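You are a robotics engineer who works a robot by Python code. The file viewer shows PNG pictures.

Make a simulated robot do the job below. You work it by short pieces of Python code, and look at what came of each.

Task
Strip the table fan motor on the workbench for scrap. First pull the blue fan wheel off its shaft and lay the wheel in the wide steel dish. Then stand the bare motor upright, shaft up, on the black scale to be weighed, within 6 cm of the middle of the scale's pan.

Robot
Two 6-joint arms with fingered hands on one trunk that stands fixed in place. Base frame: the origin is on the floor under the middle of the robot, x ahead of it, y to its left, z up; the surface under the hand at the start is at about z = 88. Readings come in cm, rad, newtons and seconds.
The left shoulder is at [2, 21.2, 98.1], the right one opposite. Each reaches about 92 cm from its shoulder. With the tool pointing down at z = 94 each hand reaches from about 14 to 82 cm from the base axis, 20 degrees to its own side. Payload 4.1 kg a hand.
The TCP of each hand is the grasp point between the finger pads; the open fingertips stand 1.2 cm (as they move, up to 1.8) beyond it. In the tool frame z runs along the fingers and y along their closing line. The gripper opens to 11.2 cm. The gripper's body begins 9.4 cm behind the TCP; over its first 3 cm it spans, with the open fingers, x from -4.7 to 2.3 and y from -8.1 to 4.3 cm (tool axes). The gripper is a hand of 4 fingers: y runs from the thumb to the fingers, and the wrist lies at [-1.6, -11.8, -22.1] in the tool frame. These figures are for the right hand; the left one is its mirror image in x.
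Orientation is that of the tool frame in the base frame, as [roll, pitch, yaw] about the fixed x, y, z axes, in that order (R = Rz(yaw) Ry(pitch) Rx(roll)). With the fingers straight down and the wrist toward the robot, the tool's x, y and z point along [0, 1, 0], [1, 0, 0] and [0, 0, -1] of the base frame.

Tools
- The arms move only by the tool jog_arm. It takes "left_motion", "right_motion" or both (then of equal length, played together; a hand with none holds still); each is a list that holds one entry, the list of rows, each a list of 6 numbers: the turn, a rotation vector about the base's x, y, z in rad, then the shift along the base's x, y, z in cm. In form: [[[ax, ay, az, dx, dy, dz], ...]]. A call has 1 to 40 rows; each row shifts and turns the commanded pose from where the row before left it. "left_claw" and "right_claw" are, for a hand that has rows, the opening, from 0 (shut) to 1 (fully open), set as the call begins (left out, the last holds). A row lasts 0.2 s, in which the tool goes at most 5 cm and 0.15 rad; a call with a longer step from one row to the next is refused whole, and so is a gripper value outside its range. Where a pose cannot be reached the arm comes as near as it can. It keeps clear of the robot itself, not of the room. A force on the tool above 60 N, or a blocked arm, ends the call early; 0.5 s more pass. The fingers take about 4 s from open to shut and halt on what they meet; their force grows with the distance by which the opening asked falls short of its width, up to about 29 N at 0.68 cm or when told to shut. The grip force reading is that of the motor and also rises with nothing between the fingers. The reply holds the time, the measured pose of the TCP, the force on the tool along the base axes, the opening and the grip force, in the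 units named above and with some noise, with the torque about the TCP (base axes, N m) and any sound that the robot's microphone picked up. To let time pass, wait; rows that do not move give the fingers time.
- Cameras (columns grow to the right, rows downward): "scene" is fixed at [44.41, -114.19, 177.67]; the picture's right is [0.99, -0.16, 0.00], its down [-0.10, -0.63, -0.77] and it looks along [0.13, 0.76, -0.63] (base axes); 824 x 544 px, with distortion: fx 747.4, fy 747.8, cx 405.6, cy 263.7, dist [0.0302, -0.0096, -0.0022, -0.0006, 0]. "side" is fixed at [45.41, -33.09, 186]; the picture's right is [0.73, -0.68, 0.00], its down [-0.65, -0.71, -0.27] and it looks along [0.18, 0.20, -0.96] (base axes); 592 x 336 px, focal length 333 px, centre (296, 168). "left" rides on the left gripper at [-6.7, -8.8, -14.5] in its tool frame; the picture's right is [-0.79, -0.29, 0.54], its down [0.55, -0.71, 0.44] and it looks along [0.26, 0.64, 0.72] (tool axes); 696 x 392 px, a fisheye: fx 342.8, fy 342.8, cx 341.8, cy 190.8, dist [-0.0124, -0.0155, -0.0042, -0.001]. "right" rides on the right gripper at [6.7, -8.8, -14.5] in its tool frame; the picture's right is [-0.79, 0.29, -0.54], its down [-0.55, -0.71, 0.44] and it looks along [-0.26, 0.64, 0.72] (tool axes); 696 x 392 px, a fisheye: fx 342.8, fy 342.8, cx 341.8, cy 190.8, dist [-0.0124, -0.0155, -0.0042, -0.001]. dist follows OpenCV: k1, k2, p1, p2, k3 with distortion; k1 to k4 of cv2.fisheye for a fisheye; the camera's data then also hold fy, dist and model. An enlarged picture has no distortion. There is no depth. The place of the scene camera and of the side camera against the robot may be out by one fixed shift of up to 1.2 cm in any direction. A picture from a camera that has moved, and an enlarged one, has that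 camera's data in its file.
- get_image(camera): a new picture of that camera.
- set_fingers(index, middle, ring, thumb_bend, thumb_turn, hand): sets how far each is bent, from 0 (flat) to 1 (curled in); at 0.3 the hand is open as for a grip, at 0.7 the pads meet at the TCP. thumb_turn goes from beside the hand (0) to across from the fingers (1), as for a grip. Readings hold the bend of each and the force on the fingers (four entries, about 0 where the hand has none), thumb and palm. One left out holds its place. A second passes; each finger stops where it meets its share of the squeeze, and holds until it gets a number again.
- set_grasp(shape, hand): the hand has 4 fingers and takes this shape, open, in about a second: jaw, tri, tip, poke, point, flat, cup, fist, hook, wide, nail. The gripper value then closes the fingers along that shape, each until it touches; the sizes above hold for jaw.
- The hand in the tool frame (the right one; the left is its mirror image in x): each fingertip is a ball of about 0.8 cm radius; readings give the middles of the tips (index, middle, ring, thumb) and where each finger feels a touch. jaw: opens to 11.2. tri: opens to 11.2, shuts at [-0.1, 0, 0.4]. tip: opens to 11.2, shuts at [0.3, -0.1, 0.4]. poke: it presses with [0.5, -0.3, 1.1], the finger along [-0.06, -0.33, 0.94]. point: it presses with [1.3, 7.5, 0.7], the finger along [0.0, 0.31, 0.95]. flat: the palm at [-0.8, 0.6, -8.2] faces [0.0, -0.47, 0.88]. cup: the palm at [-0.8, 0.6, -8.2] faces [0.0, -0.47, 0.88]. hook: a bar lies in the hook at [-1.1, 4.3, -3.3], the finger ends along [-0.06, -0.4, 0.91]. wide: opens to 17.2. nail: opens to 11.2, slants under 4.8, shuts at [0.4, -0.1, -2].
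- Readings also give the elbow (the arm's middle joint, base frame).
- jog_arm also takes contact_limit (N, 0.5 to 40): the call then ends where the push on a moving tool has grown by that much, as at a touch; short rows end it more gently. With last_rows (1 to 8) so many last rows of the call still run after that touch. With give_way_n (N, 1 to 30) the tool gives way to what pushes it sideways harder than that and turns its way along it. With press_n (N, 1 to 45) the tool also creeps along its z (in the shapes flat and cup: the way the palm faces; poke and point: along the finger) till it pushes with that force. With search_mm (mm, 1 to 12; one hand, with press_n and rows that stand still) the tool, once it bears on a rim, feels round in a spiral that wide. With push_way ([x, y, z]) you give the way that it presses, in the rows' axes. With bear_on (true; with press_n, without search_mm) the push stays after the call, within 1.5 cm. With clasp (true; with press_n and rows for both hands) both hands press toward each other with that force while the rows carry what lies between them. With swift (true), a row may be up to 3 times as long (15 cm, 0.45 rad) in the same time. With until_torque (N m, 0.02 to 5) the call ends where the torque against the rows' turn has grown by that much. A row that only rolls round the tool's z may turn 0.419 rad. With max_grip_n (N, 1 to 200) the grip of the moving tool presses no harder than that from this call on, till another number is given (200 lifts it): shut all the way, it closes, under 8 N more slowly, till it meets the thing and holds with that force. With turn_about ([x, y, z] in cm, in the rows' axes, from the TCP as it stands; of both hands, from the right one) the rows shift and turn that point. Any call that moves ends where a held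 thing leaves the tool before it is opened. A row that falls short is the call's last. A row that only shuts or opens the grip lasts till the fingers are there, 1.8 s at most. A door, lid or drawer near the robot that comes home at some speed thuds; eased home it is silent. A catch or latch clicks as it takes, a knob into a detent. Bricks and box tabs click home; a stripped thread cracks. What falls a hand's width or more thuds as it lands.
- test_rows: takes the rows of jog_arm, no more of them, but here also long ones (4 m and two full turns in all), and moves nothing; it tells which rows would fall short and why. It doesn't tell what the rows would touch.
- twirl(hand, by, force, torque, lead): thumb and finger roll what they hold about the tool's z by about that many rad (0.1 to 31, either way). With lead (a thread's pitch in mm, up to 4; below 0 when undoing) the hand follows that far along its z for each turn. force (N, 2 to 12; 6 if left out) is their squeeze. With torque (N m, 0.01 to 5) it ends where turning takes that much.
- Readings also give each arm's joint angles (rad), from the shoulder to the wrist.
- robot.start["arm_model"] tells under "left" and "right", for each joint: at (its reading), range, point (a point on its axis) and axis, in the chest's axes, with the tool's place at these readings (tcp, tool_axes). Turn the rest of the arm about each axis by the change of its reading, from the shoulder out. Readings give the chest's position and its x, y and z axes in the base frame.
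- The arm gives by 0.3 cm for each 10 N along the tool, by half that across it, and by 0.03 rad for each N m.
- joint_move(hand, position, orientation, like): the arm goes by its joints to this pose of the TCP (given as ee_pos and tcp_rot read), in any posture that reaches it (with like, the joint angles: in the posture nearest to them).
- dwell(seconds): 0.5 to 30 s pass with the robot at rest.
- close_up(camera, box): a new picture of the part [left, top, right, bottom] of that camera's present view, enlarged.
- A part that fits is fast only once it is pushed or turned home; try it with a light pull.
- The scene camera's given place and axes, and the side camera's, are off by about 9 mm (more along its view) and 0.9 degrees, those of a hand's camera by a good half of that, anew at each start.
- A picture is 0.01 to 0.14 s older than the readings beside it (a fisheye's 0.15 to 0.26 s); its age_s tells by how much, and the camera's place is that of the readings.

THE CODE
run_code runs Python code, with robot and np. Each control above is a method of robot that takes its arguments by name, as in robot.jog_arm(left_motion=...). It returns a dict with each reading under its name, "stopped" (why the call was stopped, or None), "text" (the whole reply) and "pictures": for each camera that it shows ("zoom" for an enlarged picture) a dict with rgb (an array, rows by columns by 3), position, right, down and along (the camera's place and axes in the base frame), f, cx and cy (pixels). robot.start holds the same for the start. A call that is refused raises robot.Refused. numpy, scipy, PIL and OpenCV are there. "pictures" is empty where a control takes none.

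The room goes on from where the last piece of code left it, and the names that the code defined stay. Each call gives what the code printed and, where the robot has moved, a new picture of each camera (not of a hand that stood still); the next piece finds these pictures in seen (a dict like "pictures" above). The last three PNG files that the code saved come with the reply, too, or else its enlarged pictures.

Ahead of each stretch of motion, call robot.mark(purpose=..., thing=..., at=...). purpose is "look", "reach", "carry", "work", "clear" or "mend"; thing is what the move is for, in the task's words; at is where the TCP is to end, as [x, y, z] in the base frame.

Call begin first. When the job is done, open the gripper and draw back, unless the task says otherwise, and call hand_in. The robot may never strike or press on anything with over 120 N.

Request:
begin()

```text
The code runs in /workdir/runs/start0.
t: 0.0
left_ee_pos: [45.61, 7.98, 116.3]
left_tcp_rot: [-3.141, 0.0, 1.345]
left_force: [-0.3, 0.0, 0.2]
left_torque: [0.01, 0.0, 0.0]
left_grip_width: 11.18
left_finger_force: 0.2
left_shape: jaw
left_bend: [0.3, 0.3, 0.3, 0.3, 0.97]
left_finger forces: [0.0, 0.1, 0.0, 0.1, 0.1, 0.0]
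left_fingertips: [[-1.22, 6.28, 0.46], [1.08, 6.42, 0.37], [3.39, 6.37, 0.07], [-0.05, -6.41, 0.2]]
left_joint angles: [-0.726, 0.175, 0.0, 1.695, -0.648, 0.976, 0.677]
left_elbow: [9.43, 27.3, 134.26]
right_ee_pos: [49.15, -30.09, 113.67]
right_tcp_rot: [-3.141, 0.0, 1.346]
right_force: [0.4, -1.0, -0.2]
right_torque: [0.04, -0.06, 0.02]
right_grip_width: 11.18
right_finger_force: 0.0
right_shape: jaw
right_bend: [0.3, 0.3, 0.3, 0.3, 0.97]
right_finger forces: [0.0, 0.1, 0.0, 0.0, 0.1, 0.0]
right_fingertips: [[1.32, 6.27, 0.39], [-1.15, 6.42, 0.41], [-3.44, 6.39, 0.03], [-0.02, -6.42, 0.16]]
right_joint angles: [-0.283, 0.07, 0.0, 1.735, -0.757, 0.923, 0.735]
right_elbow: [7.9, -32.18, 133.32]
chest position: [-0.02, -0.12, 98.09]
chest axes: [[1.0, 0.0, 0.0], [0.0, 1.0, 0.0], [0.0, 0.0, 1.0]]
at 0 s; pictures: scene, right, left, side
```

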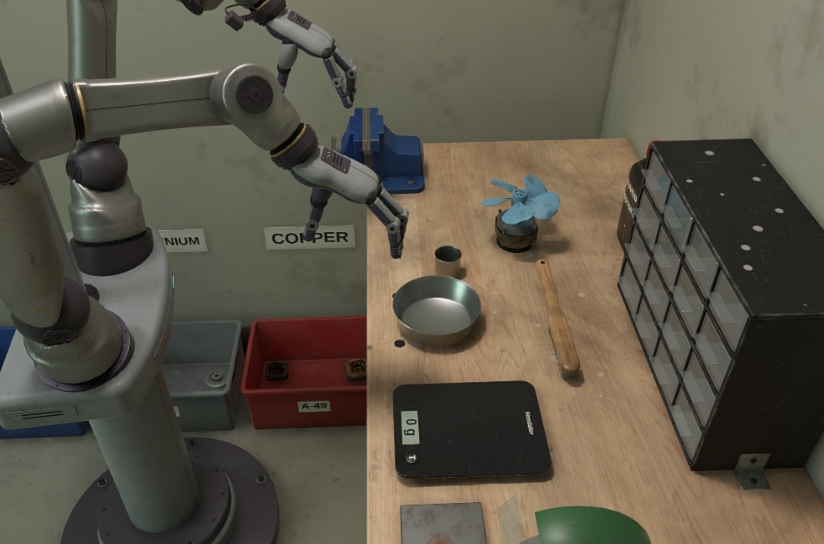

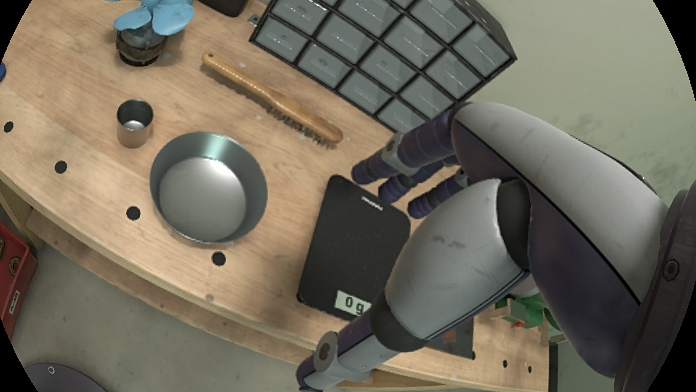

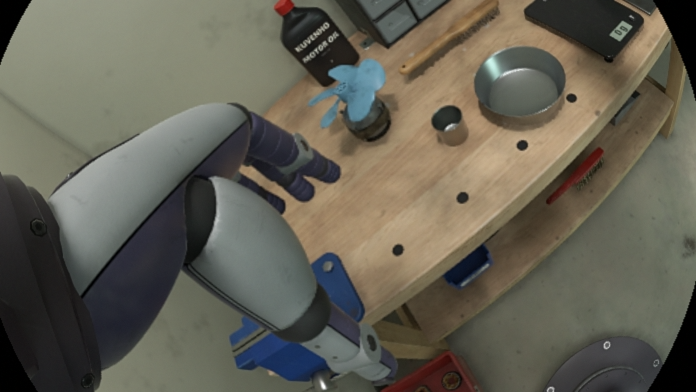

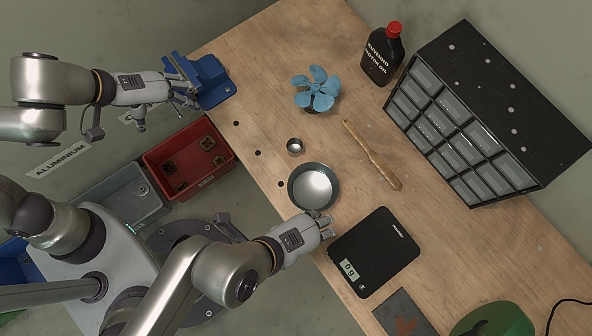

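```python
import pprint
print(robot.start.keys())
for k,v in robot.start.items():
    if k not in ('pictures','text'):
        pprint.pprint((k,v))
for k,v in robot.start['pictures'].items():
    print(k, {a:b for a,b in v.items() if a!='rgb'})
z1=robot.close_up(camera='scene', box=[460,160,580,265])
z2=robot.close_up(camera='side', box=[275,55,355,125])
z3=robot.close_up(camera='left', box=[295,45,405,150])
for z in (z1,z2,z3):
    print(z['text']); print({a:b for a,b in z['pictures']['zoom'].items() if a!='rgb'}, z['pictures']['zoom']['rgb'].shape)
```

```text
dict_keys(['stopped', 'text', 't', 'left_ee_pos', 'left_tcp_rot', 'left_force', 'left_torque', 'left_grip_width', 'left_finger_force', 'left_shape', 'left_bend', 'left_finger forces', 'left_fingertips', 'left_joint angles', 'left_elbow', 'right_ee_pos', 'right_tcp_rot', 'right_force', 'right_torque', 'right_grip_width', 'right_finger_force', 'right_shape', 'right_bend', 'right_finger forces', 'right_fingertips', 'right_joint angles', 'right_elbow', 'chest position', 'chest axes', 'pictures', 'arm_model'])
('stopped', None)
('t', 0.0)
('left_ee_pos', [45.61, 7.98, 116.3])
('left_tcp_rot', [-3.141, 0.0, 1.345])
('left_force', [-0.3, 0.0, 0.2])
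('left_torque', [0.01, 0.0, 0.0])
('left_grip_width', 11.18)
('left_finger_force', 0.2)
('left_shape', 'jaw')
('left_bend', [0.3, 0.3, 0.3, 0.3, 0.97])
('left_finger forces', [0.0, 0.1, 0.0, 0.1, 0.1, 0.0])
('left_fingertips',
 [[-1.22, 6.28, 0.46],
  [1.08, 6.42, 0.37],
  [3.39, 6.37, 0.07],
  [-0.05, -6.41, 0.2]])
('left_joint angles', [-0.726, 0.175, 0.0, 1.695, -0.648, 0.976, 0.677])
('left_elbow', [9.43, 27.3, 134.26])
('right_ee_pos', [49.15, -30.09, 113.67])
('right_tcp_rot', [-3.141, 0.0, 1.346])
('right_force', [0.4, -1.0, -0.2])
('right_torque', [0.04, -0.06, 0.02])
('right_grip_width', 11.18)
('right_finger_force', 0.0)
('right_shape', 'jaw')
('right_bend', [0.3, 0.3, 0.3, 0.3, 0.97])
('right_finger forces', [0.0, 0.1, 0.0, 0.0, 0.1, 0.0])
('right_fingertips',
 [[1.32, 6.27, 0.39],
  [-1.15, 6.42, 0.41],
  [-3.44, 6.39, 0.03],
  [-0.02, -6.42, 0.16]])
('right_joint angles', [-0.283, 0.07, 0.0, 1.735, -0.757, 0.923, 0.735])
('right_elbow', [7.9, -32.18, 133.32])
('chest position', [-0.02, -0.12, 98.09])
('chest axes', [[1.0, 0.0, 0.0], [0.0, 1.0, 0.0], [0.0, 0.0, 1.0]])
('arm_model',
 {'left': {'at': [-0.72623, 0.17436, 0.0, 1.69506, -0.64682, 0.97616, 0.67754],
           'axis': [[0.0, 0.3429, 0.9394],
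                    [0.664, 0.7024, -0.2564],
                    [0.0, 0.0, 0.0],
                    [0.664, 0.7024, -0.2564],
                    [-0.7147, 0.697, 0.0587],
                    [0.6625, 0.6475, 0.3768],
                    [-0.5864, 0.1352, 0.7987]],
           'point': [[2.0, 15.66, -15.14],
                     [2.0, 21.19, 0.0],
                     [3.45, 23.76, 10.77],
                     [9.5, 27.29, 36.13],
                     [16.72, 21.55, 39.11],
                     [34.51, 12.29, 40.34],
                     [38.62, 11.35, 34.75]],
           'range': [[-2.25147, 2.25147],
                     [-1.46608, 2.05949],
                     [0.0, 0.0],
                     [0.03491, 2.56563],
                     [-2.86234, 2.86234],
                     [-2.00713, 2.00713],
                     [-3.00197, 3.00197]],
           'slides': [False, False, False, False, False, False, False],
           'tcp': [45.66, 8.03, 18.21],
           'tool_axes': [[0.2239, 0.9746, -0.0005],
                         [0.9746, -0.2239, -0.0001],
                         [-0.0002, -0.0005, -1.0]]},
  'right': {'at': [-0.28327, 0.06964, 0.0, 1.73521, -0.7566, 0.92415, 0.73409],
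            'axis': [[0.0, 0.3429, -0.9394],
                     [-0.2795, 0.9019, 0.3292],
                     [0.0, 0.0, 0.0],
                     [-0.2795, 0.9019, 0.3292],
                     [0.934, 0.3349, -0.1247],
                     [-0.3561, 0.843, -0.4032],
                     [0.5867, -0.1341, -0.7987]],
            'point': [[2.0, -15.66, -15.14],
                      [2.0, -21.19, 0.0],
                      [2.75, -24.81, 10.54],
                      [7.97, -32.21, 35.24],
                      [17.17, -30.19, 37.52],
                      [37.23, -29.07, 37.66],
                      [41.34, -30.01, 32.07]],
            'range': [[-2.25147, 2.25147],
                      [-1.46608, 2.05949],
                      [0.0, 0.0],
                      [0.03491, 2.56563],
                      [-2.86234, 2.86234],
                      [-2.00713, 2.00713],
                      [-3.00197, 3.00197]],
            'slides': [False, False, False, False, False, False, False],
            'tcp': [49.12, -30.09, 15.52],
            'tool_axes': [[0.2228, 0.9749, -0.0001],
                          [0.9749, -0.2228, 0.0],
                          [0.0, -0.0001, -1.0]]}})
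scene {'position': array([  44.41, -114.19,  177.67]), 'right': array([ 0.9868, -0.1617,  0.    ]), 'down': array([-0.1025, -0.6254, -0.7735]), 'along': array([ 0.1251,  0.7634, -0.6338]), 'f': 747.4, 'cx': 405.6, 'cy': 263.7, 'fy': 747.8, 'dist': array([ 0.0302, -0.0096, -0.0022, -0.0006,  0.    ]), 'model': 'radial', 'age_s': 0.063}
right {'position': array([ 41.96, -21.51, 127.98]), 'right': array([ 0.1027, -0.8372,  0.5372]), 'down': array([-0.816 , -0.3798, -0.4358]), 'along': array([ 0.5689, -0.3935, -0.7222]), 'f': 342.8, 'cx': 341.8, 'cy': 190.8, 'fy': 342.8, 'dist': array([-0.0124, -0.0155, -0.0042, -0.001 ]), 'model': 'fisheye', 'age_s': 0.213}
left {'position': array([ 35.57,   3.48, 130.76]), 'right': array([-0.4571, -0.7096, -0.5364]), 'down': array([-0.5682,  0.6968, -0.4376]), 'along': array([ 0.6843,  0.1047, -0.7217]), 'f': 342.8, 'cx': 341.8, 'cy': 190.8, 'fy': 342.8, 'dist': array([-0.0124, -0.0155, -0.0042, -0.001 ]), 'model': 'fisheye', 'age_s': 0.239}
side {'position': array([ 45.41, -33.09, 186.  ]), 'right': array([ 0.7347, -0.6784,  0.    ]), 'down': array([-0.6527, -0.7068, -0.2727]), 'along': array([ 0.185 ,  0.2003, -0.9621]), 'f': 333.4, 'cx': 296.0, 'cy': 168.0, 'age_s': 0.109}
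5.17 times; it has an f, cx and cy of its own
{'position': array([  44.41, -114.19,  177.67]), 'right': array([ 0.9868, -0.1617,  0.    ]), 'down': array([-0.1025, -0.6254, -0.7735]), 'along': array([ 0.1251,  0.7634, -0.6338]), 'f': 3867.5, 'cx': -179.3, 'cy': 535.5, 'age_s': 0.063} (543, 824, 3)
4.80 times; it has an f, cx and cy of its own
{'position': array([ 45.41, -33.09, 186.  ]), 'right': array([ 0.7347, -0.6784,  0.    ]), 'down': array([-0.6527, -0.7068, -0.2727]), 'along': array([ 0.185 ,  0.2003, -0.9621]), 'f': 1600.3, 'cx': 204.8, 'cy': 542.4, 'age_s': 0.109} (336, 592, 3)
5.86 times; it has an f, cx and cy of its own
{'position': array([ 35.57,   3.48, 130.76]), 'right': array([-0.4571, -0.7096, -0.5364]), 'down': array([-0.5682,  0.6968, -0.4376]), 'along': array([ 0.6843,  0.1047, -0.7217]), 'f': 2007.5, 'cx': 294.9, 'cy': 930.4, 'age_s': 0.239} (696, 696, 3)
at 0 s; pictures: 002_zoom.png, 003_zoom.png, 004_zoom.png
```

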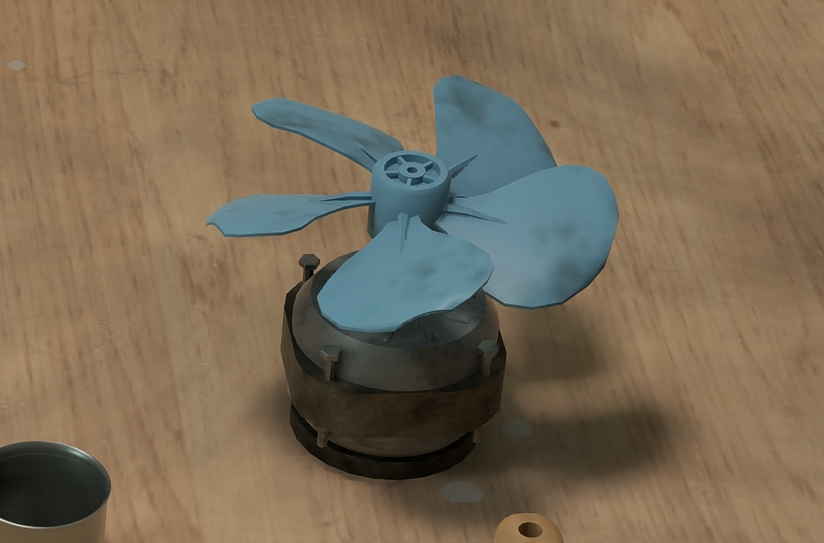

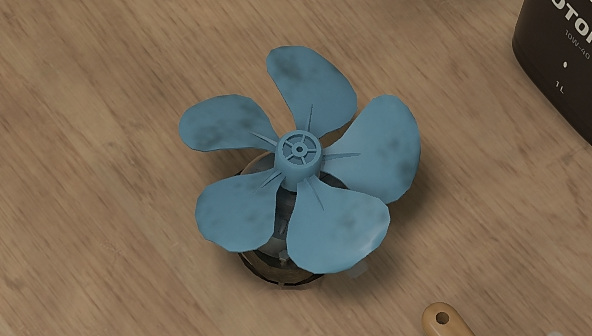

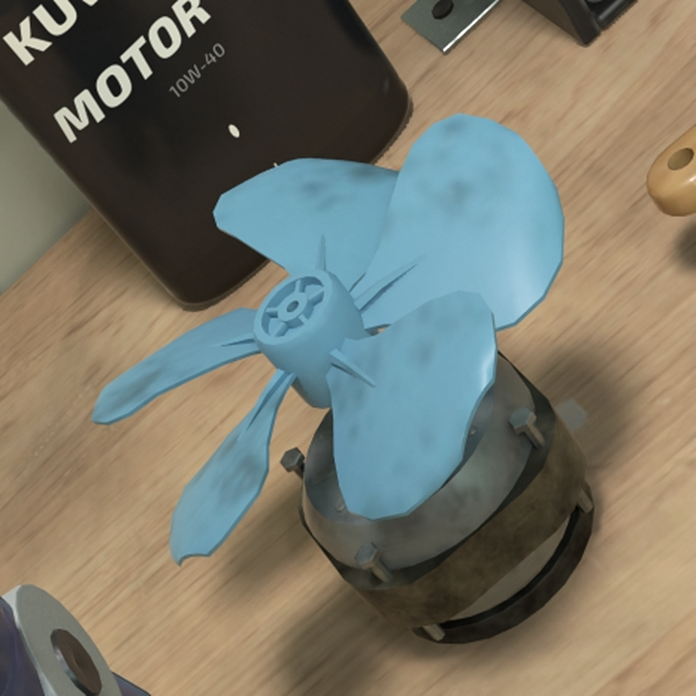

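```python
import cv2
from scipy.spatial.transform import Rotation as Rot
from PIL import Image
P0=robot.start['pictures']
def ray(c,u,v):
    K=np.array([[c['f'],0,c['cx']],[0,c.get('fy',c['f']),c['cy']],[0,0,1.]])
    p=np.array([[[u,v]]],float)
    if c.get('model')=='fisheye':
        q=cv2.fisheye.undistortPoints(p,K,np.array(c['dist'],float))[0,0]
    elif c.get('model')=='radial':
        q=cv2.undistortPoints(p,K,np.array(c['dist'],float))[0,0]
    else:
        q=np.array([(u-c['cx'])/c['f'],(v-c['cy'])/c['f']])
    d=q[0]*np.array(c['right'])+q[1]*np.array(c['down'])+np.array(c['along'])
    return np.array(c['position'],float), d/np.linalg.norm(d)
def proj(c,X):
    X=np.atleast_2d(X).astype(float)
    Rm=np.array([c['right'],c['down'],c['along']])
    Y=(X-c['position'])@Rm.T
    K=np.array([[c['f'],0,c['cx']],[0,c.get('fy',c['f']),c['cy']],[0,0,1.]])
    if c.get('model')=='fisheye':
        return cv2.fisheye.projectPoints(Y[None],np.zeros(3),np.zeros(3),K,np.array(c['dist'],float))[0][0]
    d=np.array(c['dist'],float) if c.get('model')=='radial' else np.zeros(5)
    return cv2.projectPoints(Y,np.zeros(3),np.zeros(3),K,d)[0][:,0]
def tri(*obs):
    A=np.zeros((3,3));b=np.zeros(3);rs=[]
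    for c,u,v in obs:
        o,d=ray(c,u,v);M=np.eye(3)-np.outer(d,d);A+=M;b+=M@o;rs.append((o,M))
    X=np.linalg.solve(A,b)
    return X.round(2),[round(float(np.linalg.norm(M@(X-o))),2) for o,M in rs]
def onz(c,u,v,z):
    o,d=ray(c,u,v);return (o+d*(z-o[2])/d[2]).round(2)
Z1,Z2,Z3=[z['pictures']['zoom'] for z in (z1,z2,z3)]
print('hub top',tri((Z1,412,170),(Z2,299,149),(Z3,293,306)))
print('brush hole',tri((Z1,530,529),(Z2,442,318),(Z3,681,159)))
z4=robot.close_up(camera='right', box=[95,0,205,85])
z5=robot.close_up(camera='scene', box=[370,230,580,490])
z6=robot.close_up(camera='side', box=[270,125,430,305])
Z4,Z5,Z6=[z['pictures']['zoom'] for z in (z4,z5,z6)]
```

```text
hub top (array([83.74, -1.74, 98.65]), [0.9, 1.29, 1.09])
brush hole (array([ 85.28, -13.79,  91.29]), [0.92, 1.14, 0.99])
at 0 s; pictures: 005_zoom.png, 006_zoom.png, 007_zoom.png
```

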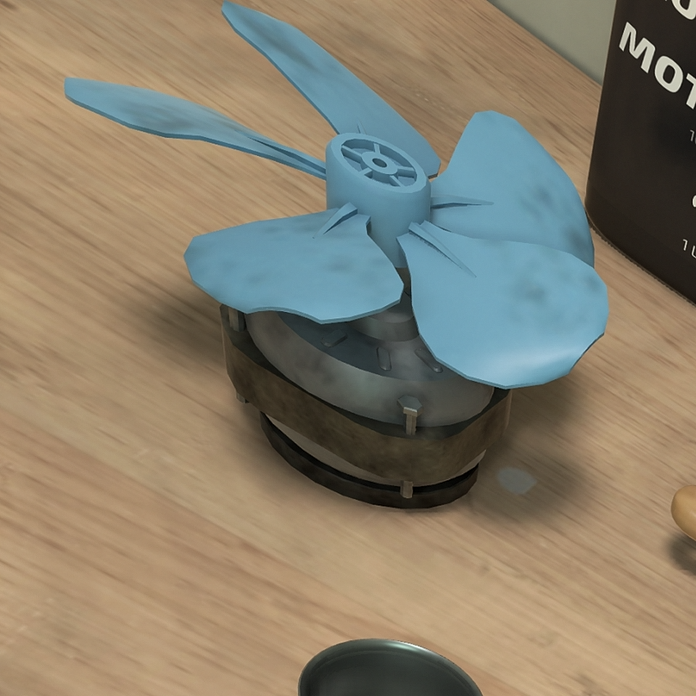

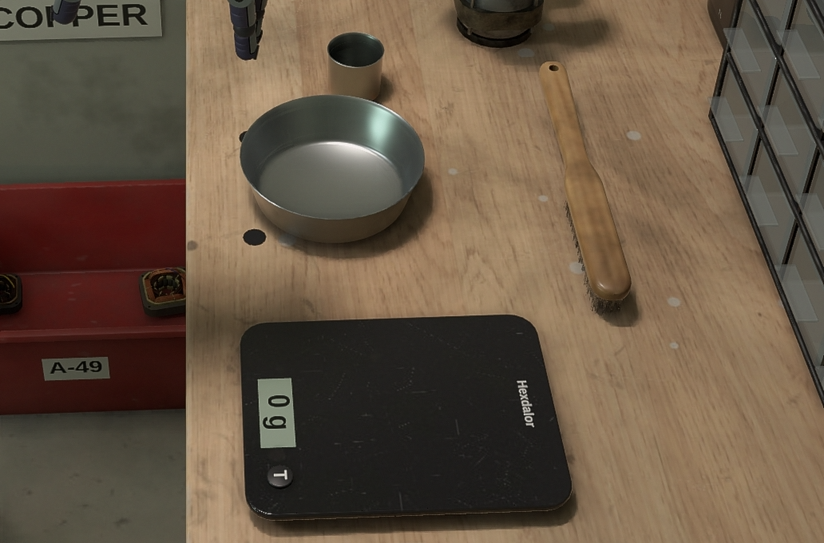

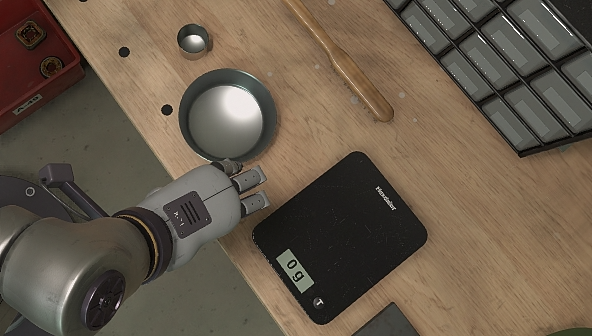

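```python
S=robot.start
def Rof(rpy): return Rot.from_euler('xyz',rpy).as_matrix()
def tips(r,h): return np.array(r[h+'_ee_pos'])+np.array(r[h+'_fingertips'])@Rof(r[h+'_tcp_rot']).T
def draw(c,pts,name=None,r=3,col=(255,0,0),img=None,lab=False):
    im=np.ascontiguousarray(c['rgb'].copy()) if img is None else img
    for i,p in enumerate(proj(c,pts)):
        if np.all(np.abs(p)<5000):
            cv2.circle(im,(int(round(p[0])),int(round(p[1]))),r,col,1)
            if lab: cv2.putText(im,str(i),(int(p[0])+4,int(p[1])-4),0,0.4,col,1)
    if name: Image.fromarray(im).save(name)
    return im
T=np.vstack([tips(S,'left'),tips(S,'right')]);print(T.round(1))
A1=robot.close_up(camera='scene', box=[290,180,420,275])['pictures']['zoom']
A2=robot.close_up(camera='scene', box=[255,35,375,120])['pictures']['zoom']
A3=robot.close_up(camera='side', box=[120,70,220,140])['pictures']['zoom']
for n,c in zip('abc',(A1,A2,A3)):
    d=np.linalg.norm(T.mean(0)-c['position'])
    draw(c,T,n+'.png',r=int(0.8*c['f']/d),lab=True); print(proj(c,T).round(0))
```

```text
[[ 51.5   5.4 115.8]
 [ 52.1   7.6 115.9]
 [ 52.6   9.9 116.2]
 [ 39.4   9.4 116.1]
 [ 55.6 -30.2 113.3]
 [ 55.2 -32.6 113.3]
 [ 54.6 -34.9 113.6]
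 [ 42.9 -28.7 113.5]]
[[ 298. -423.]
 [ 312. -460.]
 [ 320. -503.]
 [-104. -461.]
 [ 597.  323.]
 [ 595.  385.]
 [ 586.  431.]
 [  81.  329.]]
[[ 539.  450.]
 [ 555.  408.]
 [ 564.  360.]
 [  88.  408.]
 [ 875. 1288.]
 [ 873. 1358.]
 [ 863. 1410.]
 [ 296. 1294.]]
[[ 447.  219.]
 [ 428.  178.]
 [ 405.  138.]
 [ 188.  320.]
 [1022.  717.]
 [1053.  763.]
 [1080.  808.]
 [ 790.  888.]]
at 0 s; pictures: a.png, b.png, c.png
```

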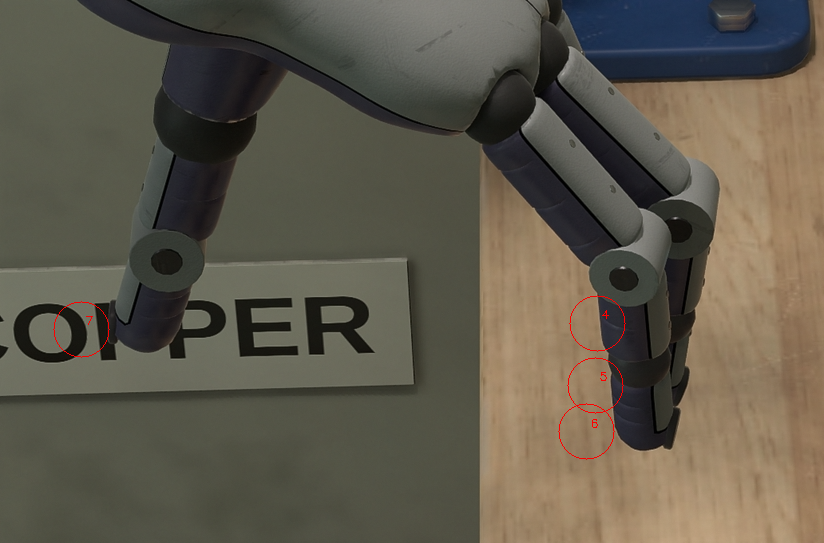

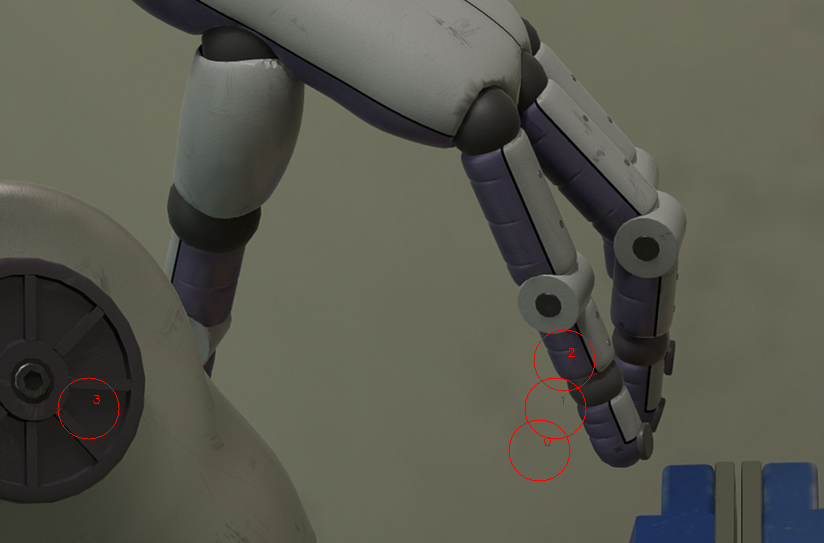

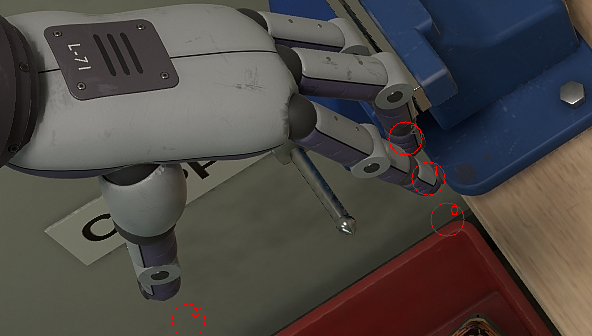

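```python
A4=robot.close_up(camera='left', box=[230,130,420,392])['pictures']['zoom']
A5=robot.close_up(camera='right', box=[280,130,470,392])['pictures']['zoom']
A6=robot.close_up(camera='side', box=[270,195,370,255])['pictures']['zoom']
draw(A4,T[:4],'a.png',r=int(0.8*A4['f']/21),lab=True);print(proj(A4,T[:4]).round(0))
draw(A5,T[4:],'b.png',r=int(0.8*A5['f']/21),lab=True);print(proj(A5,T[4:]).round(0))
draw(A6,T[4:],'c.png',r=int(0.8*A6['f']/73),lab=True);print(proj(A6,T[4:]).round(0))
```

```text
[[375. 104.]
 [309. 144.]
 [242. 185.]
 [507. 620.]]
[[280.  96.]
 [348. 141.]
 [414. 179.]
 [160. 607.]]
[[303. 137.]
 [340. 191.]
 [371. 243.]
 [ 33. 336.]]
at 0 s; pictures: a.png, b.png, c.png
```

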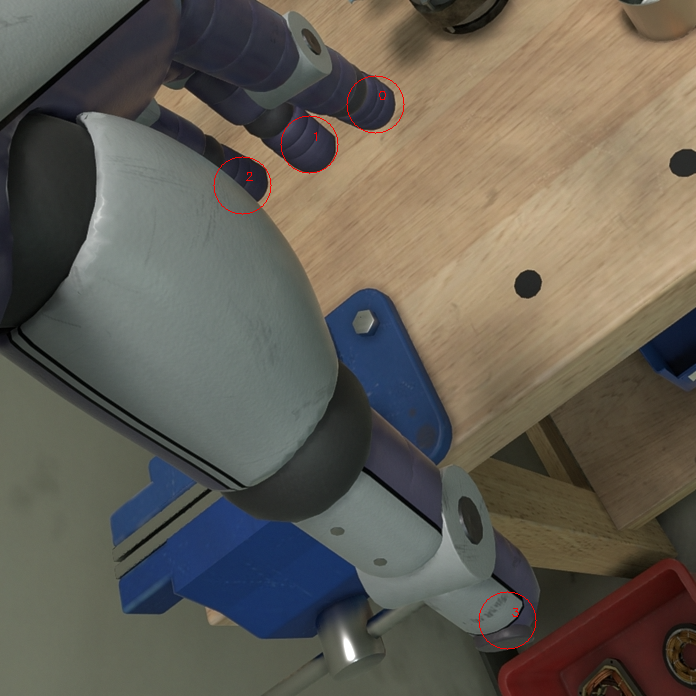

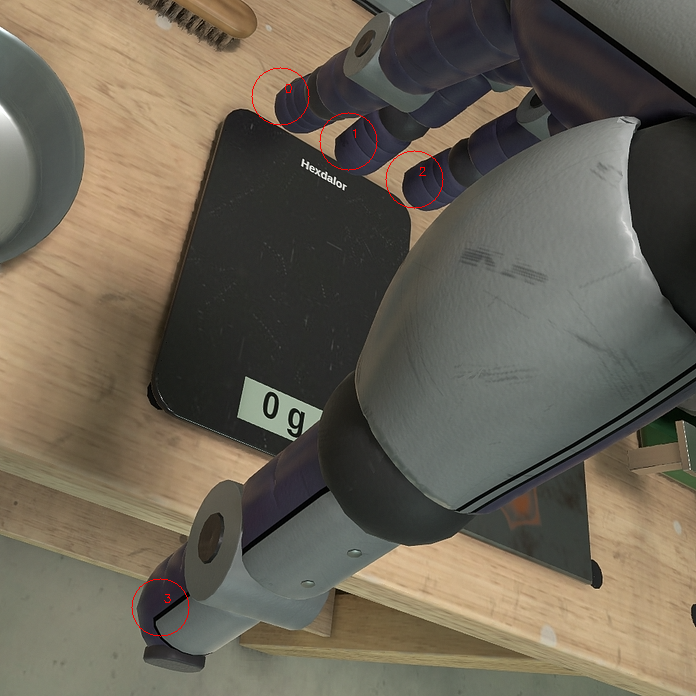

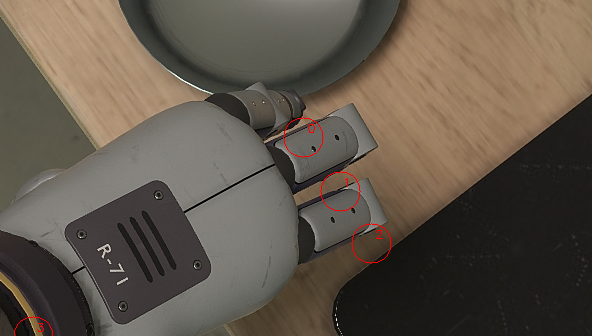

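```python
B1=robot.close_up(camera='left', box=[380,60,600,270])['pictures']['zoom']
B2=robot.close_up(camera='right', box=[40,80,290,290])['pictures']['zoom']
B3=robot.close_up(camera='side', box=[220,105,400,215])['pictures']['zoom']
```

```text
at 0 s; pictures: 014_zoom.png, 015_zoom.png, 016_zoom.png
```

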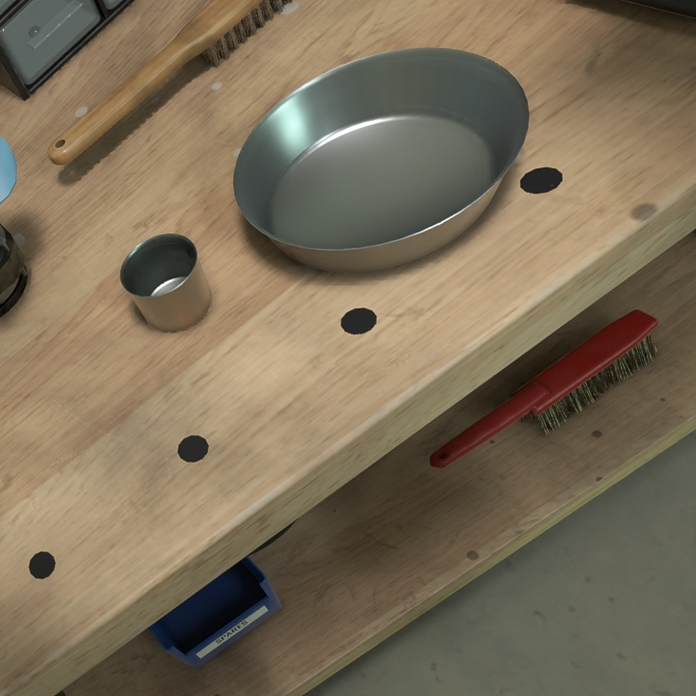

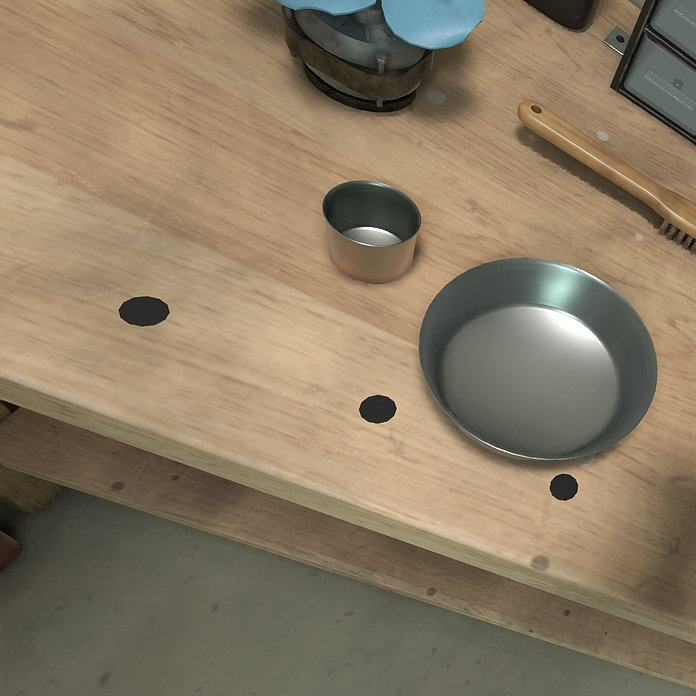

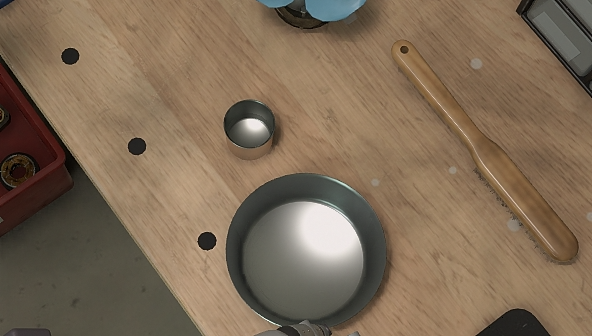

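```python
from scipy.optimize import least_squares
CN=['scene','side','left','right']
def corr(c,p):
    Rm=np.array([c['right'],c['down'],c['along']]).T
    U,_,Vt=np.linalg.svd(Rm);Rm=U@Vt
    R2=Rm@Rot.from_rotvec(p[:3]).as_matrix()
    d=dict(c);d['position']=np.array(c['position'])+Rm@p[3:6]
    d['right'],d['down'],d['along']=R2.T
    return d
ties={
'hub':[('scene',Z1,412,170),('side',Z2,299,149),('left',Z3,293,306),('right',Z4,379,163)],
'brush':[('scene',Z1,530,529),('side',Z2,442,318),('left',Z3,681,159),('right',B2,536,108.5)],
't_h0':[('side',B3,70,56),('left',B1,42,565)],
't_h1':[('side',B3,137,146),('left',B1,193,448.5),('right',B2,144,311)],
't_h2':[('side',B3,207,241),('left',B1,358.5,321),('right',B2,378,409)],
't_h3':[('scene',Z5,254.5,237),('left',B1,541,180.5),('right',B2,564,487)],
't_s1':[('scene',Z5,633.5,135.5),('side',B3,476,64),('left',B1,81.5,112),('right',B2,602,135.5)],
't_s2':[('scene',Z5,543,198.5),('side',B3,452,171),('left',B1,217,86),('right',B2,639.5,237.5)],
't_s3':[('scene',Z5,192,245.5),('left',B1,644,212),('right',B2,540,562.5)],
't_s4':[('scene',Z1,461,491),('left',Z3,571,415),('right',Z4,516,480)],
'boltA':[('scene',Z1,331,350),('left',Z3,522,419),('right',Z4,410,402)],
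'boltB':[('scene',Z1,309,259),('left',Z3,367,554)],
'T':[('scene',Z5,280,475),('side',Z6,318.5,302)],
'hex':[('scene',Z5,525.5,404),('side',Z6,386,199),('right',A5,324,175)],
'vbolt':[('scene',A1,733,8),('side',A3,573,92),('left',A4,363,321)],
}
known=[('scene',A1,147,322,T[7]),('scene',A1,643,421,T[6]),('scene',A2,616,438,T[0]),
('side',A3,160,286,T[3]),('side',A3,423,181,T[0]),('side',A6,286,104,T[4]),
('left',A4,369,103,T[0]),('left',A4,307,143,T[1]),('left',A4,240,180,T[2]),
('right',A5,301,106,T[4]),('right',A5,362,147,T[5]),('right',A5,430,184,T[6])]
def bundle(verbose=True):
    global CP,PT,ZT
    names=list(ties)
    X0=np.array([tri(*[o[1:] for o in ties[n]])[0] for n in names])
    def res(x,show=False):
        cp={n:x[6*i:6*i+6] for i,n in enumerate(CN)};zt=x[24];X=x[25:].reshape(-1,3);r=[]
        for n in CN:
            k=1 if n in('scene','side') else 0.55
            r+=list(cp[n][:3]/(0.011*k))+list(cp[n][3:]/(0.9 if k==1 else 0.35))
        def e(cn,c,u,v,Xp,s,n):
            o,d=ray(corr(c,cp[cn]),u,v);w=Xp-o;ee=w-d*(w@d)
            if show and np.linalg.norm(ee)>0.08: print(n,cn,ee.round(2))
            return list(ee/s)
        for n,Xp in zip(names,X):
            for cn,c,u,v in ties[n]: r+=e(cn,c,u,v,Xp,0.06,n)
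            if n.startswith('t_'): r.append((Xp[2]-zt)/0.03)
        for cn,c,u,v,Xp in known: r+=e(cn,c,u,v,Xp,0.15,'tip')
        r.append((zt-88)/0.5)
        return np.array(r)
    s=least_squares(res,np.r_[np.zeros(24),88,X0.ravel()])
    res(s.x,verbose)
    CP={n:s.x[6*i:6*i+6] for i,n in enumerate(CN)};ZT=s.x[24];PT=dict(zip(names,s.x[25:].reshape(-1,3)))
    cov=np.linalg.inv(s.jac.T@s.jac)
    print('cost',s.cost,'table',ZT,'sd hub',np.sqrt(np.diag(cov))[25:28].round(2))
    for n in CN: print(n,CP[n].round(3))
    for n in names: print(n,PT[n].round(2))
bundle()
def C(cn,c): return corr(c,CP[cn])
```

```text
tip scene [-0.02  0.08  0.11]
tip scene [ 0.13 -0.02 -0.  ]
tip side [-0.01  0.14  0.09]
tip side [-0.11 -0.03 -0.02]
tip left [-0.06 -0.02 -0.08]
tip right [ 0.06  0.09 -0.  ]
cost 15.642288399078247 table 88.06133021281532 sd hub [0.16 0.1  0.13]
scene [-0.001 -0.015 -0.005  0.025  0.09  -0.114]
side [-0.01   0.007 -0.006  0.209  0.626  1.195]
left [ 0.005 -0.002  0.001  0.143  0.165 -0.696]
right [-0.     0.004 -0.002 -0.626 -0.177 -0.266]
hub [82.11 -2.8  99.37]
brush [ 83.81 -14.65  92.05]
t_h0 [59.74  8.6  88.06]
t_h1 [58.48 -3.27 88.06]
t_h2 [ 57.19 -15.17  88.06]
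t_h3 [ 55.9  -27.06  88.07]
t_s1 [ 89.78 -19.89  88.05]
t_s2 [ 79.89 -26.26  88.06]
t_s3 [ 50.85 -27.18  88.06]
t_s4 [83.71 -7.55 88.07]
boltA [78.93 -5.35 93.53]
boltB [79.53  0.34 93.52]
T [ 54.18 -51.3   90.1 ]
hex [ 72.15 -47.9   89.92]
vbolt [64.92 18.37 90.04]
at 0 s; pictures: none, as the robot has not moved
```

```python
z1c,z2c,z3c,z4c=C('scene',Z1),C('side',Z2),C('left',Z3),C('right',Z4)
print('tipA',tri((z1c,253,108),(z3c,92,418),(z4c,222,5)))
print('tipB',tri((z1c,208,222),(z3c,180,562),(z4c,65,80)))
print('boltC',onz(z1c,488,346,93.53),'boltD',onz(z3c,292,458,93.53))
H=PT['hub']
def circ(c,r,z,n=60):
    a=np.linspace(0,2*np.pi,n);return np.c_[c[0]+r*np.cos(a),c[1]+r*np.sin(a),np.full(n,z)]
def lines(c,Ls,name=None,img=None,cols=None,scale=1):
    im=np.ascontiguousarray(c['rgb'].copy()) if img is None else img
    if scale!=1: im=cv2.resize(im,None,fx=scale,fy=scale,interpolation=cv2.INTER_CUBIC)
    cs=cols or [(255,0,0),(0,255,0),(255,255,0),(255,0,255),(0,255,255),(255,255,255),(255,128,0)]
    for i,L in enumerate(Ls):
        p=(proj(c,L)+0.5)*scale-0.5
        cv2.polylines(im,[np.round(p*16).astype(np.int32)],False,cs[i%len(cs)],1,cv2.LINE_AA,4)
    if name: Image.fromarray(im).save(name)
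    return im
Ls=[circ(H,1.3,99.37),circ(H,1.45,96.6),circ(H,3.6,88.06),circ(H,3.6,88.8),circ(H,4.4,90.6),circ(H,4.4,92.4),circ(H,3.3,94.0)]
lines(z1c,Ls,'a.png',scale=1.5);lines(z3c,Ls,'b.png',scale=1.5);lines(z4c,Ls,'c.png',scale=1.5)
```

```text
tipA (array([ 78.81,   1.37, 102.05]), [2.6, 2.24, 1.76])
tipB (array([77.69,  3.21, 97.35]), [3.55, 1.9, 1.69])
boltC [84.63 -5.99 93.53] boltD [85.18 -0.3  93.53]
at 0 s; pictures: a.png, b.png, c.png
```

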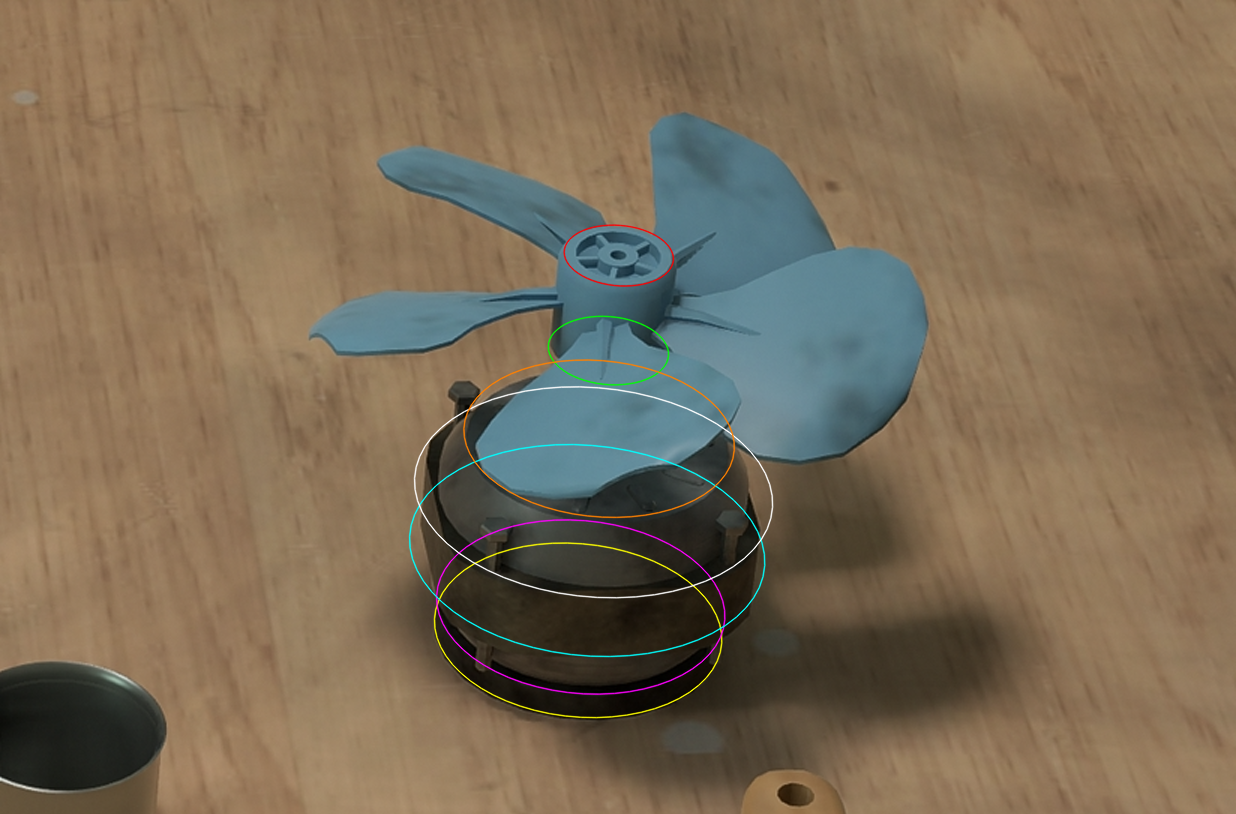

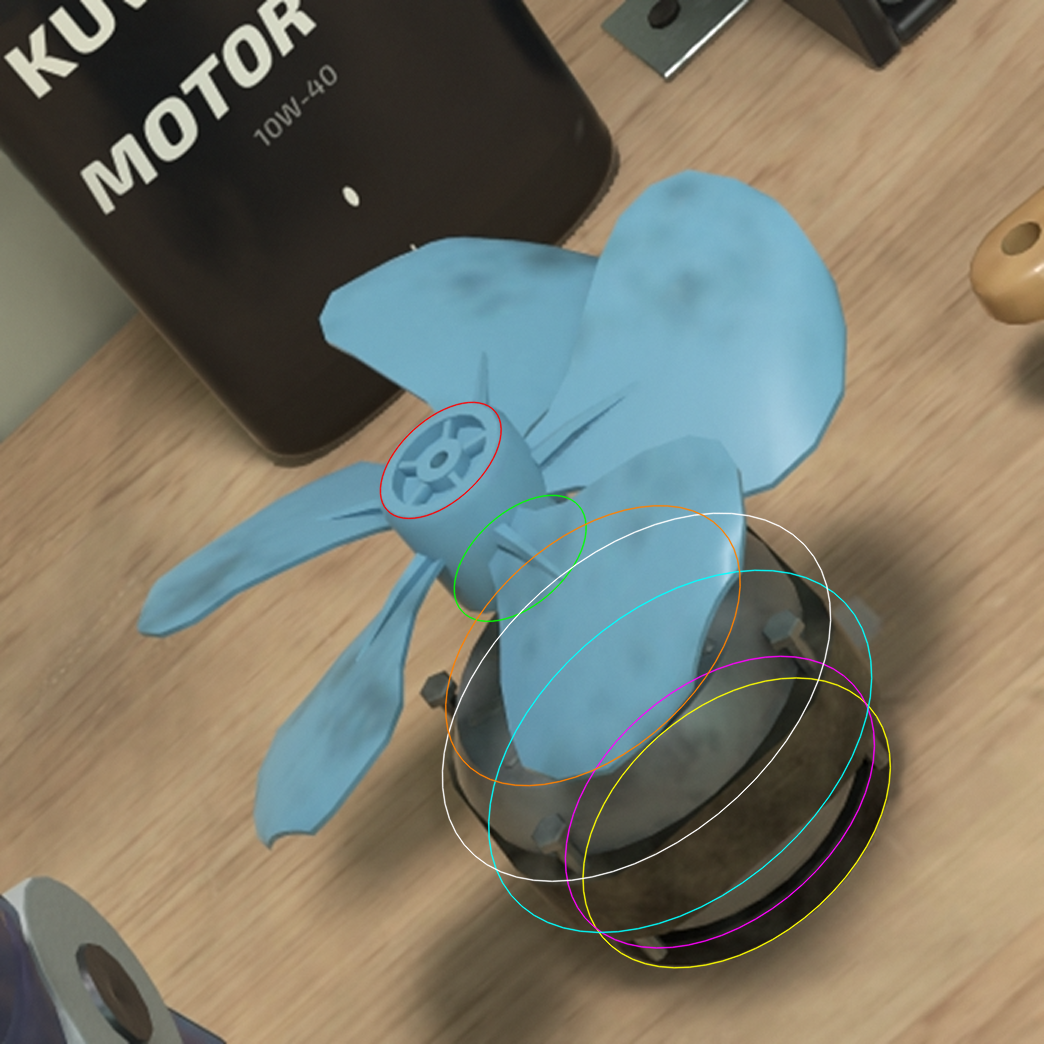

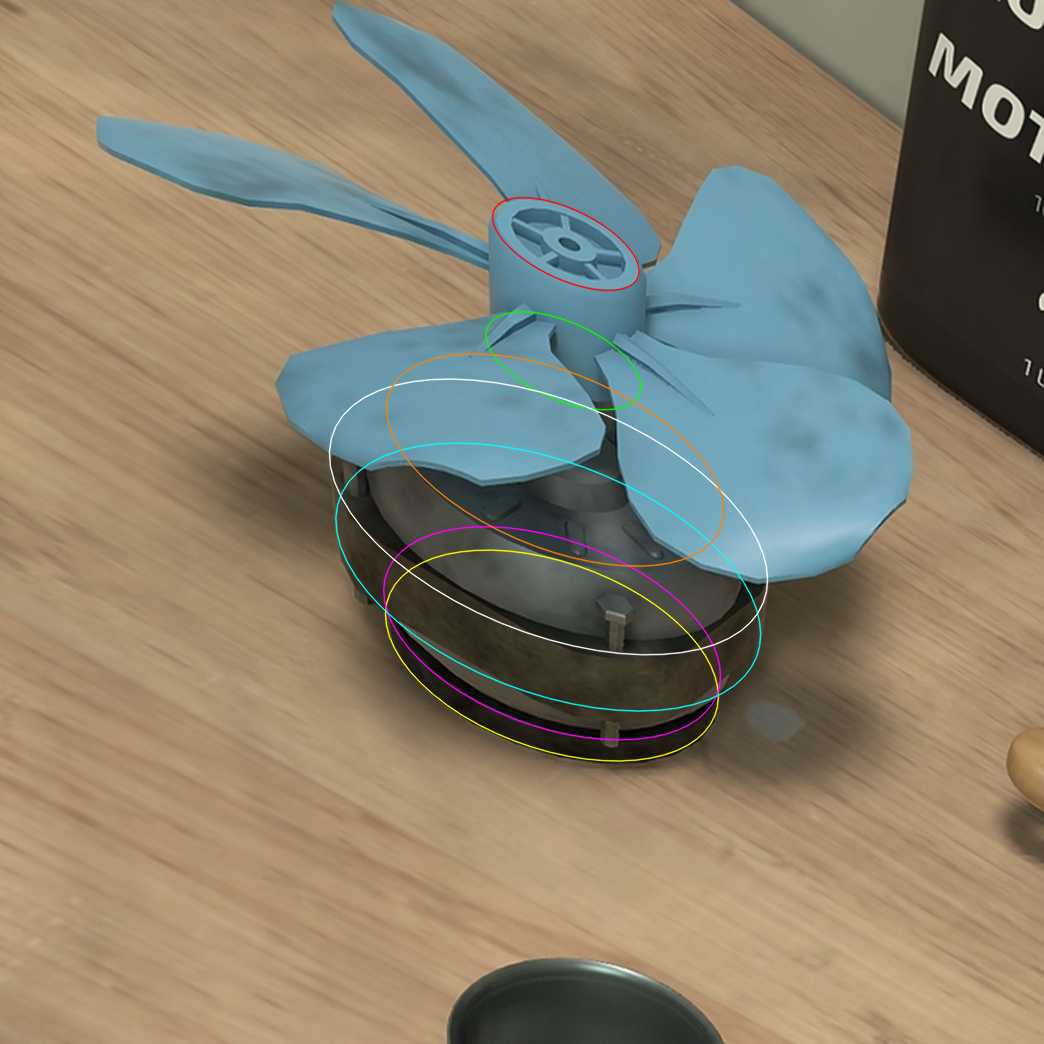

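```python
def blue(c):
    a=c['rgb'].astype(int);return cv2.morphologyEx(((a[...,2]-a[...,0])>14).astype(np.uint8),cv2.MORPH_CLOSE,np.ones((3,3)))
g=np.arange(-8,8.01,0.1);gz=np.arange(94.5,101.5,0.1)
V=np.stack(np.meshgrid(g,g,gz,indexing='ij'),-1).reshape(-1,3)
def pin(c,X):
    Y=(X-c['position'])@np.array([c['right'],c['down'],c['along']]).T
    return np.c_[c['f']*Y[:,0]/Y[:,2]+c['cx'],c['f']*Y[:,1]/Y[:,2]+c['cy']]
for k in range(5):
    Rk=Rot.from_euler('z',k*2*np.pi/5).as_matrix()
    for c in (z1c,z2c,z3c,z4c):
        m=cv2.dilate(blue(c),np.ones((7,7)))
        p=np.round(pin(c,V@Rk.T+[H[0],H[1],0])).astype(int)
        ins=(p[:,0]>=0)&(p[:,0]<m.shape[1])&(p[:,1]>=0)&(p[:,1]<m.shape[0])
        keep=~ins;keep[ins]=m[p[ins,1],p[ins,0]]>0
        V=V[keep]
r=np.hypot(V[:,0],V[:,1]);ang=np.degrees(np.arctan2(V[:,1],V[:,0]))
for a in np.arange(1.2,7.6,0.3):
    s=(r>=a)&(r<a+0.3)
    if s.any(): print(round(a,1),V[s,2].min().round(1),V[s,2].max().round(1),'ang hi',(ang[s][V[s,2].argmax()]%72).round(),'ang lo',(ang[s][V[s,2].argmin()]%72).round())
top=np.full((161,161),np.nan);bot=top.copy()
for x,y,z in V:
    i,j=160-int(round((x+8)*10)),160-int(round((y+8)*10))
    top[i,j]=np.nanmax([top[i,j],z]);bot[i,j]=np.nanmin([bot[i,j],z])
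def cm(a):
    im=cv2.applyColorMap(np.nan_to_num((a-95)/5.5*255).clip(0,255).astype(np.uint8),cv2.COLORMAP_JET)[...,::-1].copy();im[np.isnan(a)]=0
    return cv2.resize(im,None,fx=4,fy=4,interpolation=cv2.INTER_NEAREST)
Image.fromarray(np.hstack([cm(top),cm(bot)])).save('a.png')
def fitcirc(obs,x0):
    def f(x):
        return [np.hypot(*( (lambda o,d:o+d*(x[2]-o[2])/d[2])(*ray(c,u,v))[:2]-x[:2]))-x[3] for c,pp in obs for u,v in pp]
    s=least_squares(f,x0);return s.x.round(2),np.abs(s.fun).max().round(2)
b1,b2,b3,z5c,z6c=C('left',B1),C('right',B2),C('side',B3),C('scene',Z5),C('side',Z6)
print('dish',fitcirc([(b1,[(234,182),(440,48),(529,115),(330,250)]),(b2,[(419,345),(525,258),(657,368),(548,460)]),(b3,[(226,255),(306,173),(387,255)]),(z5c,[(240,158),(333,95),(425,158),(333,219)])],[64,-20,92,8]))
print('cup',fitcirc([(b1,[(121,274),(170,234),(197,252),(148,296)]),(b2,[(323,205),(364,181),(421,220),(380,245)]),(z5c,[(327,49),(355,32),(384,49),(355,67)])],[67,-8,92,2.5]))
print('scale',[onz(z6c,u,v,89.95) for u,v in [(357,146),(433,238),(319,329),(247,233)]],[onz(z5c,u,v,89.95) for u,v in [(239,322),(532,313),(577,509),(247,517)]])
sc,sd,lf,rt=[C(n,P0[n]) for n in CN]
print('bottle cap',tri((sd,394,28),(lf,283,3)))
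print('bottle base',onz(z3c,190,308,88.06),onz(z3c,412,110,88.06))
print('cabinet',tri((sc,653,141),(sd,417,52)),tri((sc,751,315),(sd,543,188)),onz(sc,692,470,88.06),onz(sc,619,285,88.06))
print('vise',tri((sc,366,108),(sd,166,55)),tri((sc,420,139),(sd,210,55)),onz(sc,425,190,88.06))
print('brush end',tri((z5c,615,298),(z6c,389,119)))
```

```text
1.2 94.5 99.6 ang hi 36.0 ang lo 40.0
1.5 94.5 99.3 ang hi 68.0 ang lo 46.0
1.8 94.5 99.1 ang hi 50.0 ang lo 33.0
2.1 94.5 99.2 ang hi 54.0 ang lo 28.0
2.4 96.8 99.3 ang hi 56.0 ang lo 72.0
2.7 96.7 99.3 ang hi 53.0 ang lo 71.0
3.0 96.6 99.4 ang hi 56.0 ang lo 70.0
3.3 96.6 99.6 ang hi 58.0 ang lo 6.0
3.6 96.5 99.7 ang hi 57.0 ang lo 5.0
3.9 96.3 99.9 ang hi 60.0 ang lo 5.0
4.2 96.4 100.0 ang hi 60.0 ang lo 11.0
4.5 96.3 99.9 ang hi 58.0 ang lo 11.0
4.8 96.2 100.0 ang hi 58.0 ang lo 11.0
5.1 96.2 100.0 ang hi 58.0 ang lo 14.0
5.4 96.1 100.0 ang hi 58.0 ang lo 18.0
5.7 96.1 99.9 ang hi 59.0 ang lo 20.0
6.0 96.1 99.8 ang hi 60.0 ang lo 21.0
6.3 96.3 99.7 ang hi 59.0 ang lo 21.0
6.6 96.6 99.5 ang hi 57.0 ang lo 26.0
6.9 96.8 99.3 ang hi 60.0 ang lo 26.0
7.2 97.1 99.0 ang hi 54.0 ang lo 27.0
7.5 97.8 98.5 ang hi 46.0 ang lo 35.0
dish (array([ 62.89, -22.81,  92.23,   7.45]), np.float64(0.07))
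cup (array([ 67.25, -10.25,  92.64,   2.44]), np.float64(0.07))
scale [array([ 74.74, -39.44,  89.95]), array([ 73.1 , -56.53,  89.95]), array([ 51.65, -53.93,  89.95]), array([ 53.28, -37.39,  89.95])] [array([ 53.29, -37.34,  89.95]), array([ 74.92, -39.79,  89.95]), array([ 73.11, -56.81,  89.95]), array([ 51.55, -54.12,  89.95])]
bottle cap (array([104.1 ,  -8.35, 110.33]), [0.12, 0.12])
bottle base [103.83  -2.55  88.06] [102.29 -13.51  88.06]
cabinet (array([ 97.24, -18.83, 118.08]), [0.02, 0.02]) (array([ 92.73, -57.78, 117.93]), [0.0, 0.0]) [ 93.01 -57.82  88.06] [ 97.4  -18.45  88.06]
vise (array([ 56.94,  33.26, 100.13]), [0.3, 0.3]) (array([68.09, 29.25, 93.66]), [0.48, 0.48]) [67.77 17.57 88.06]
brush end (array([ 81.23, -39.84,  90.59]), [0.03, 0.03])
at 0 s; pictures: a.png
```

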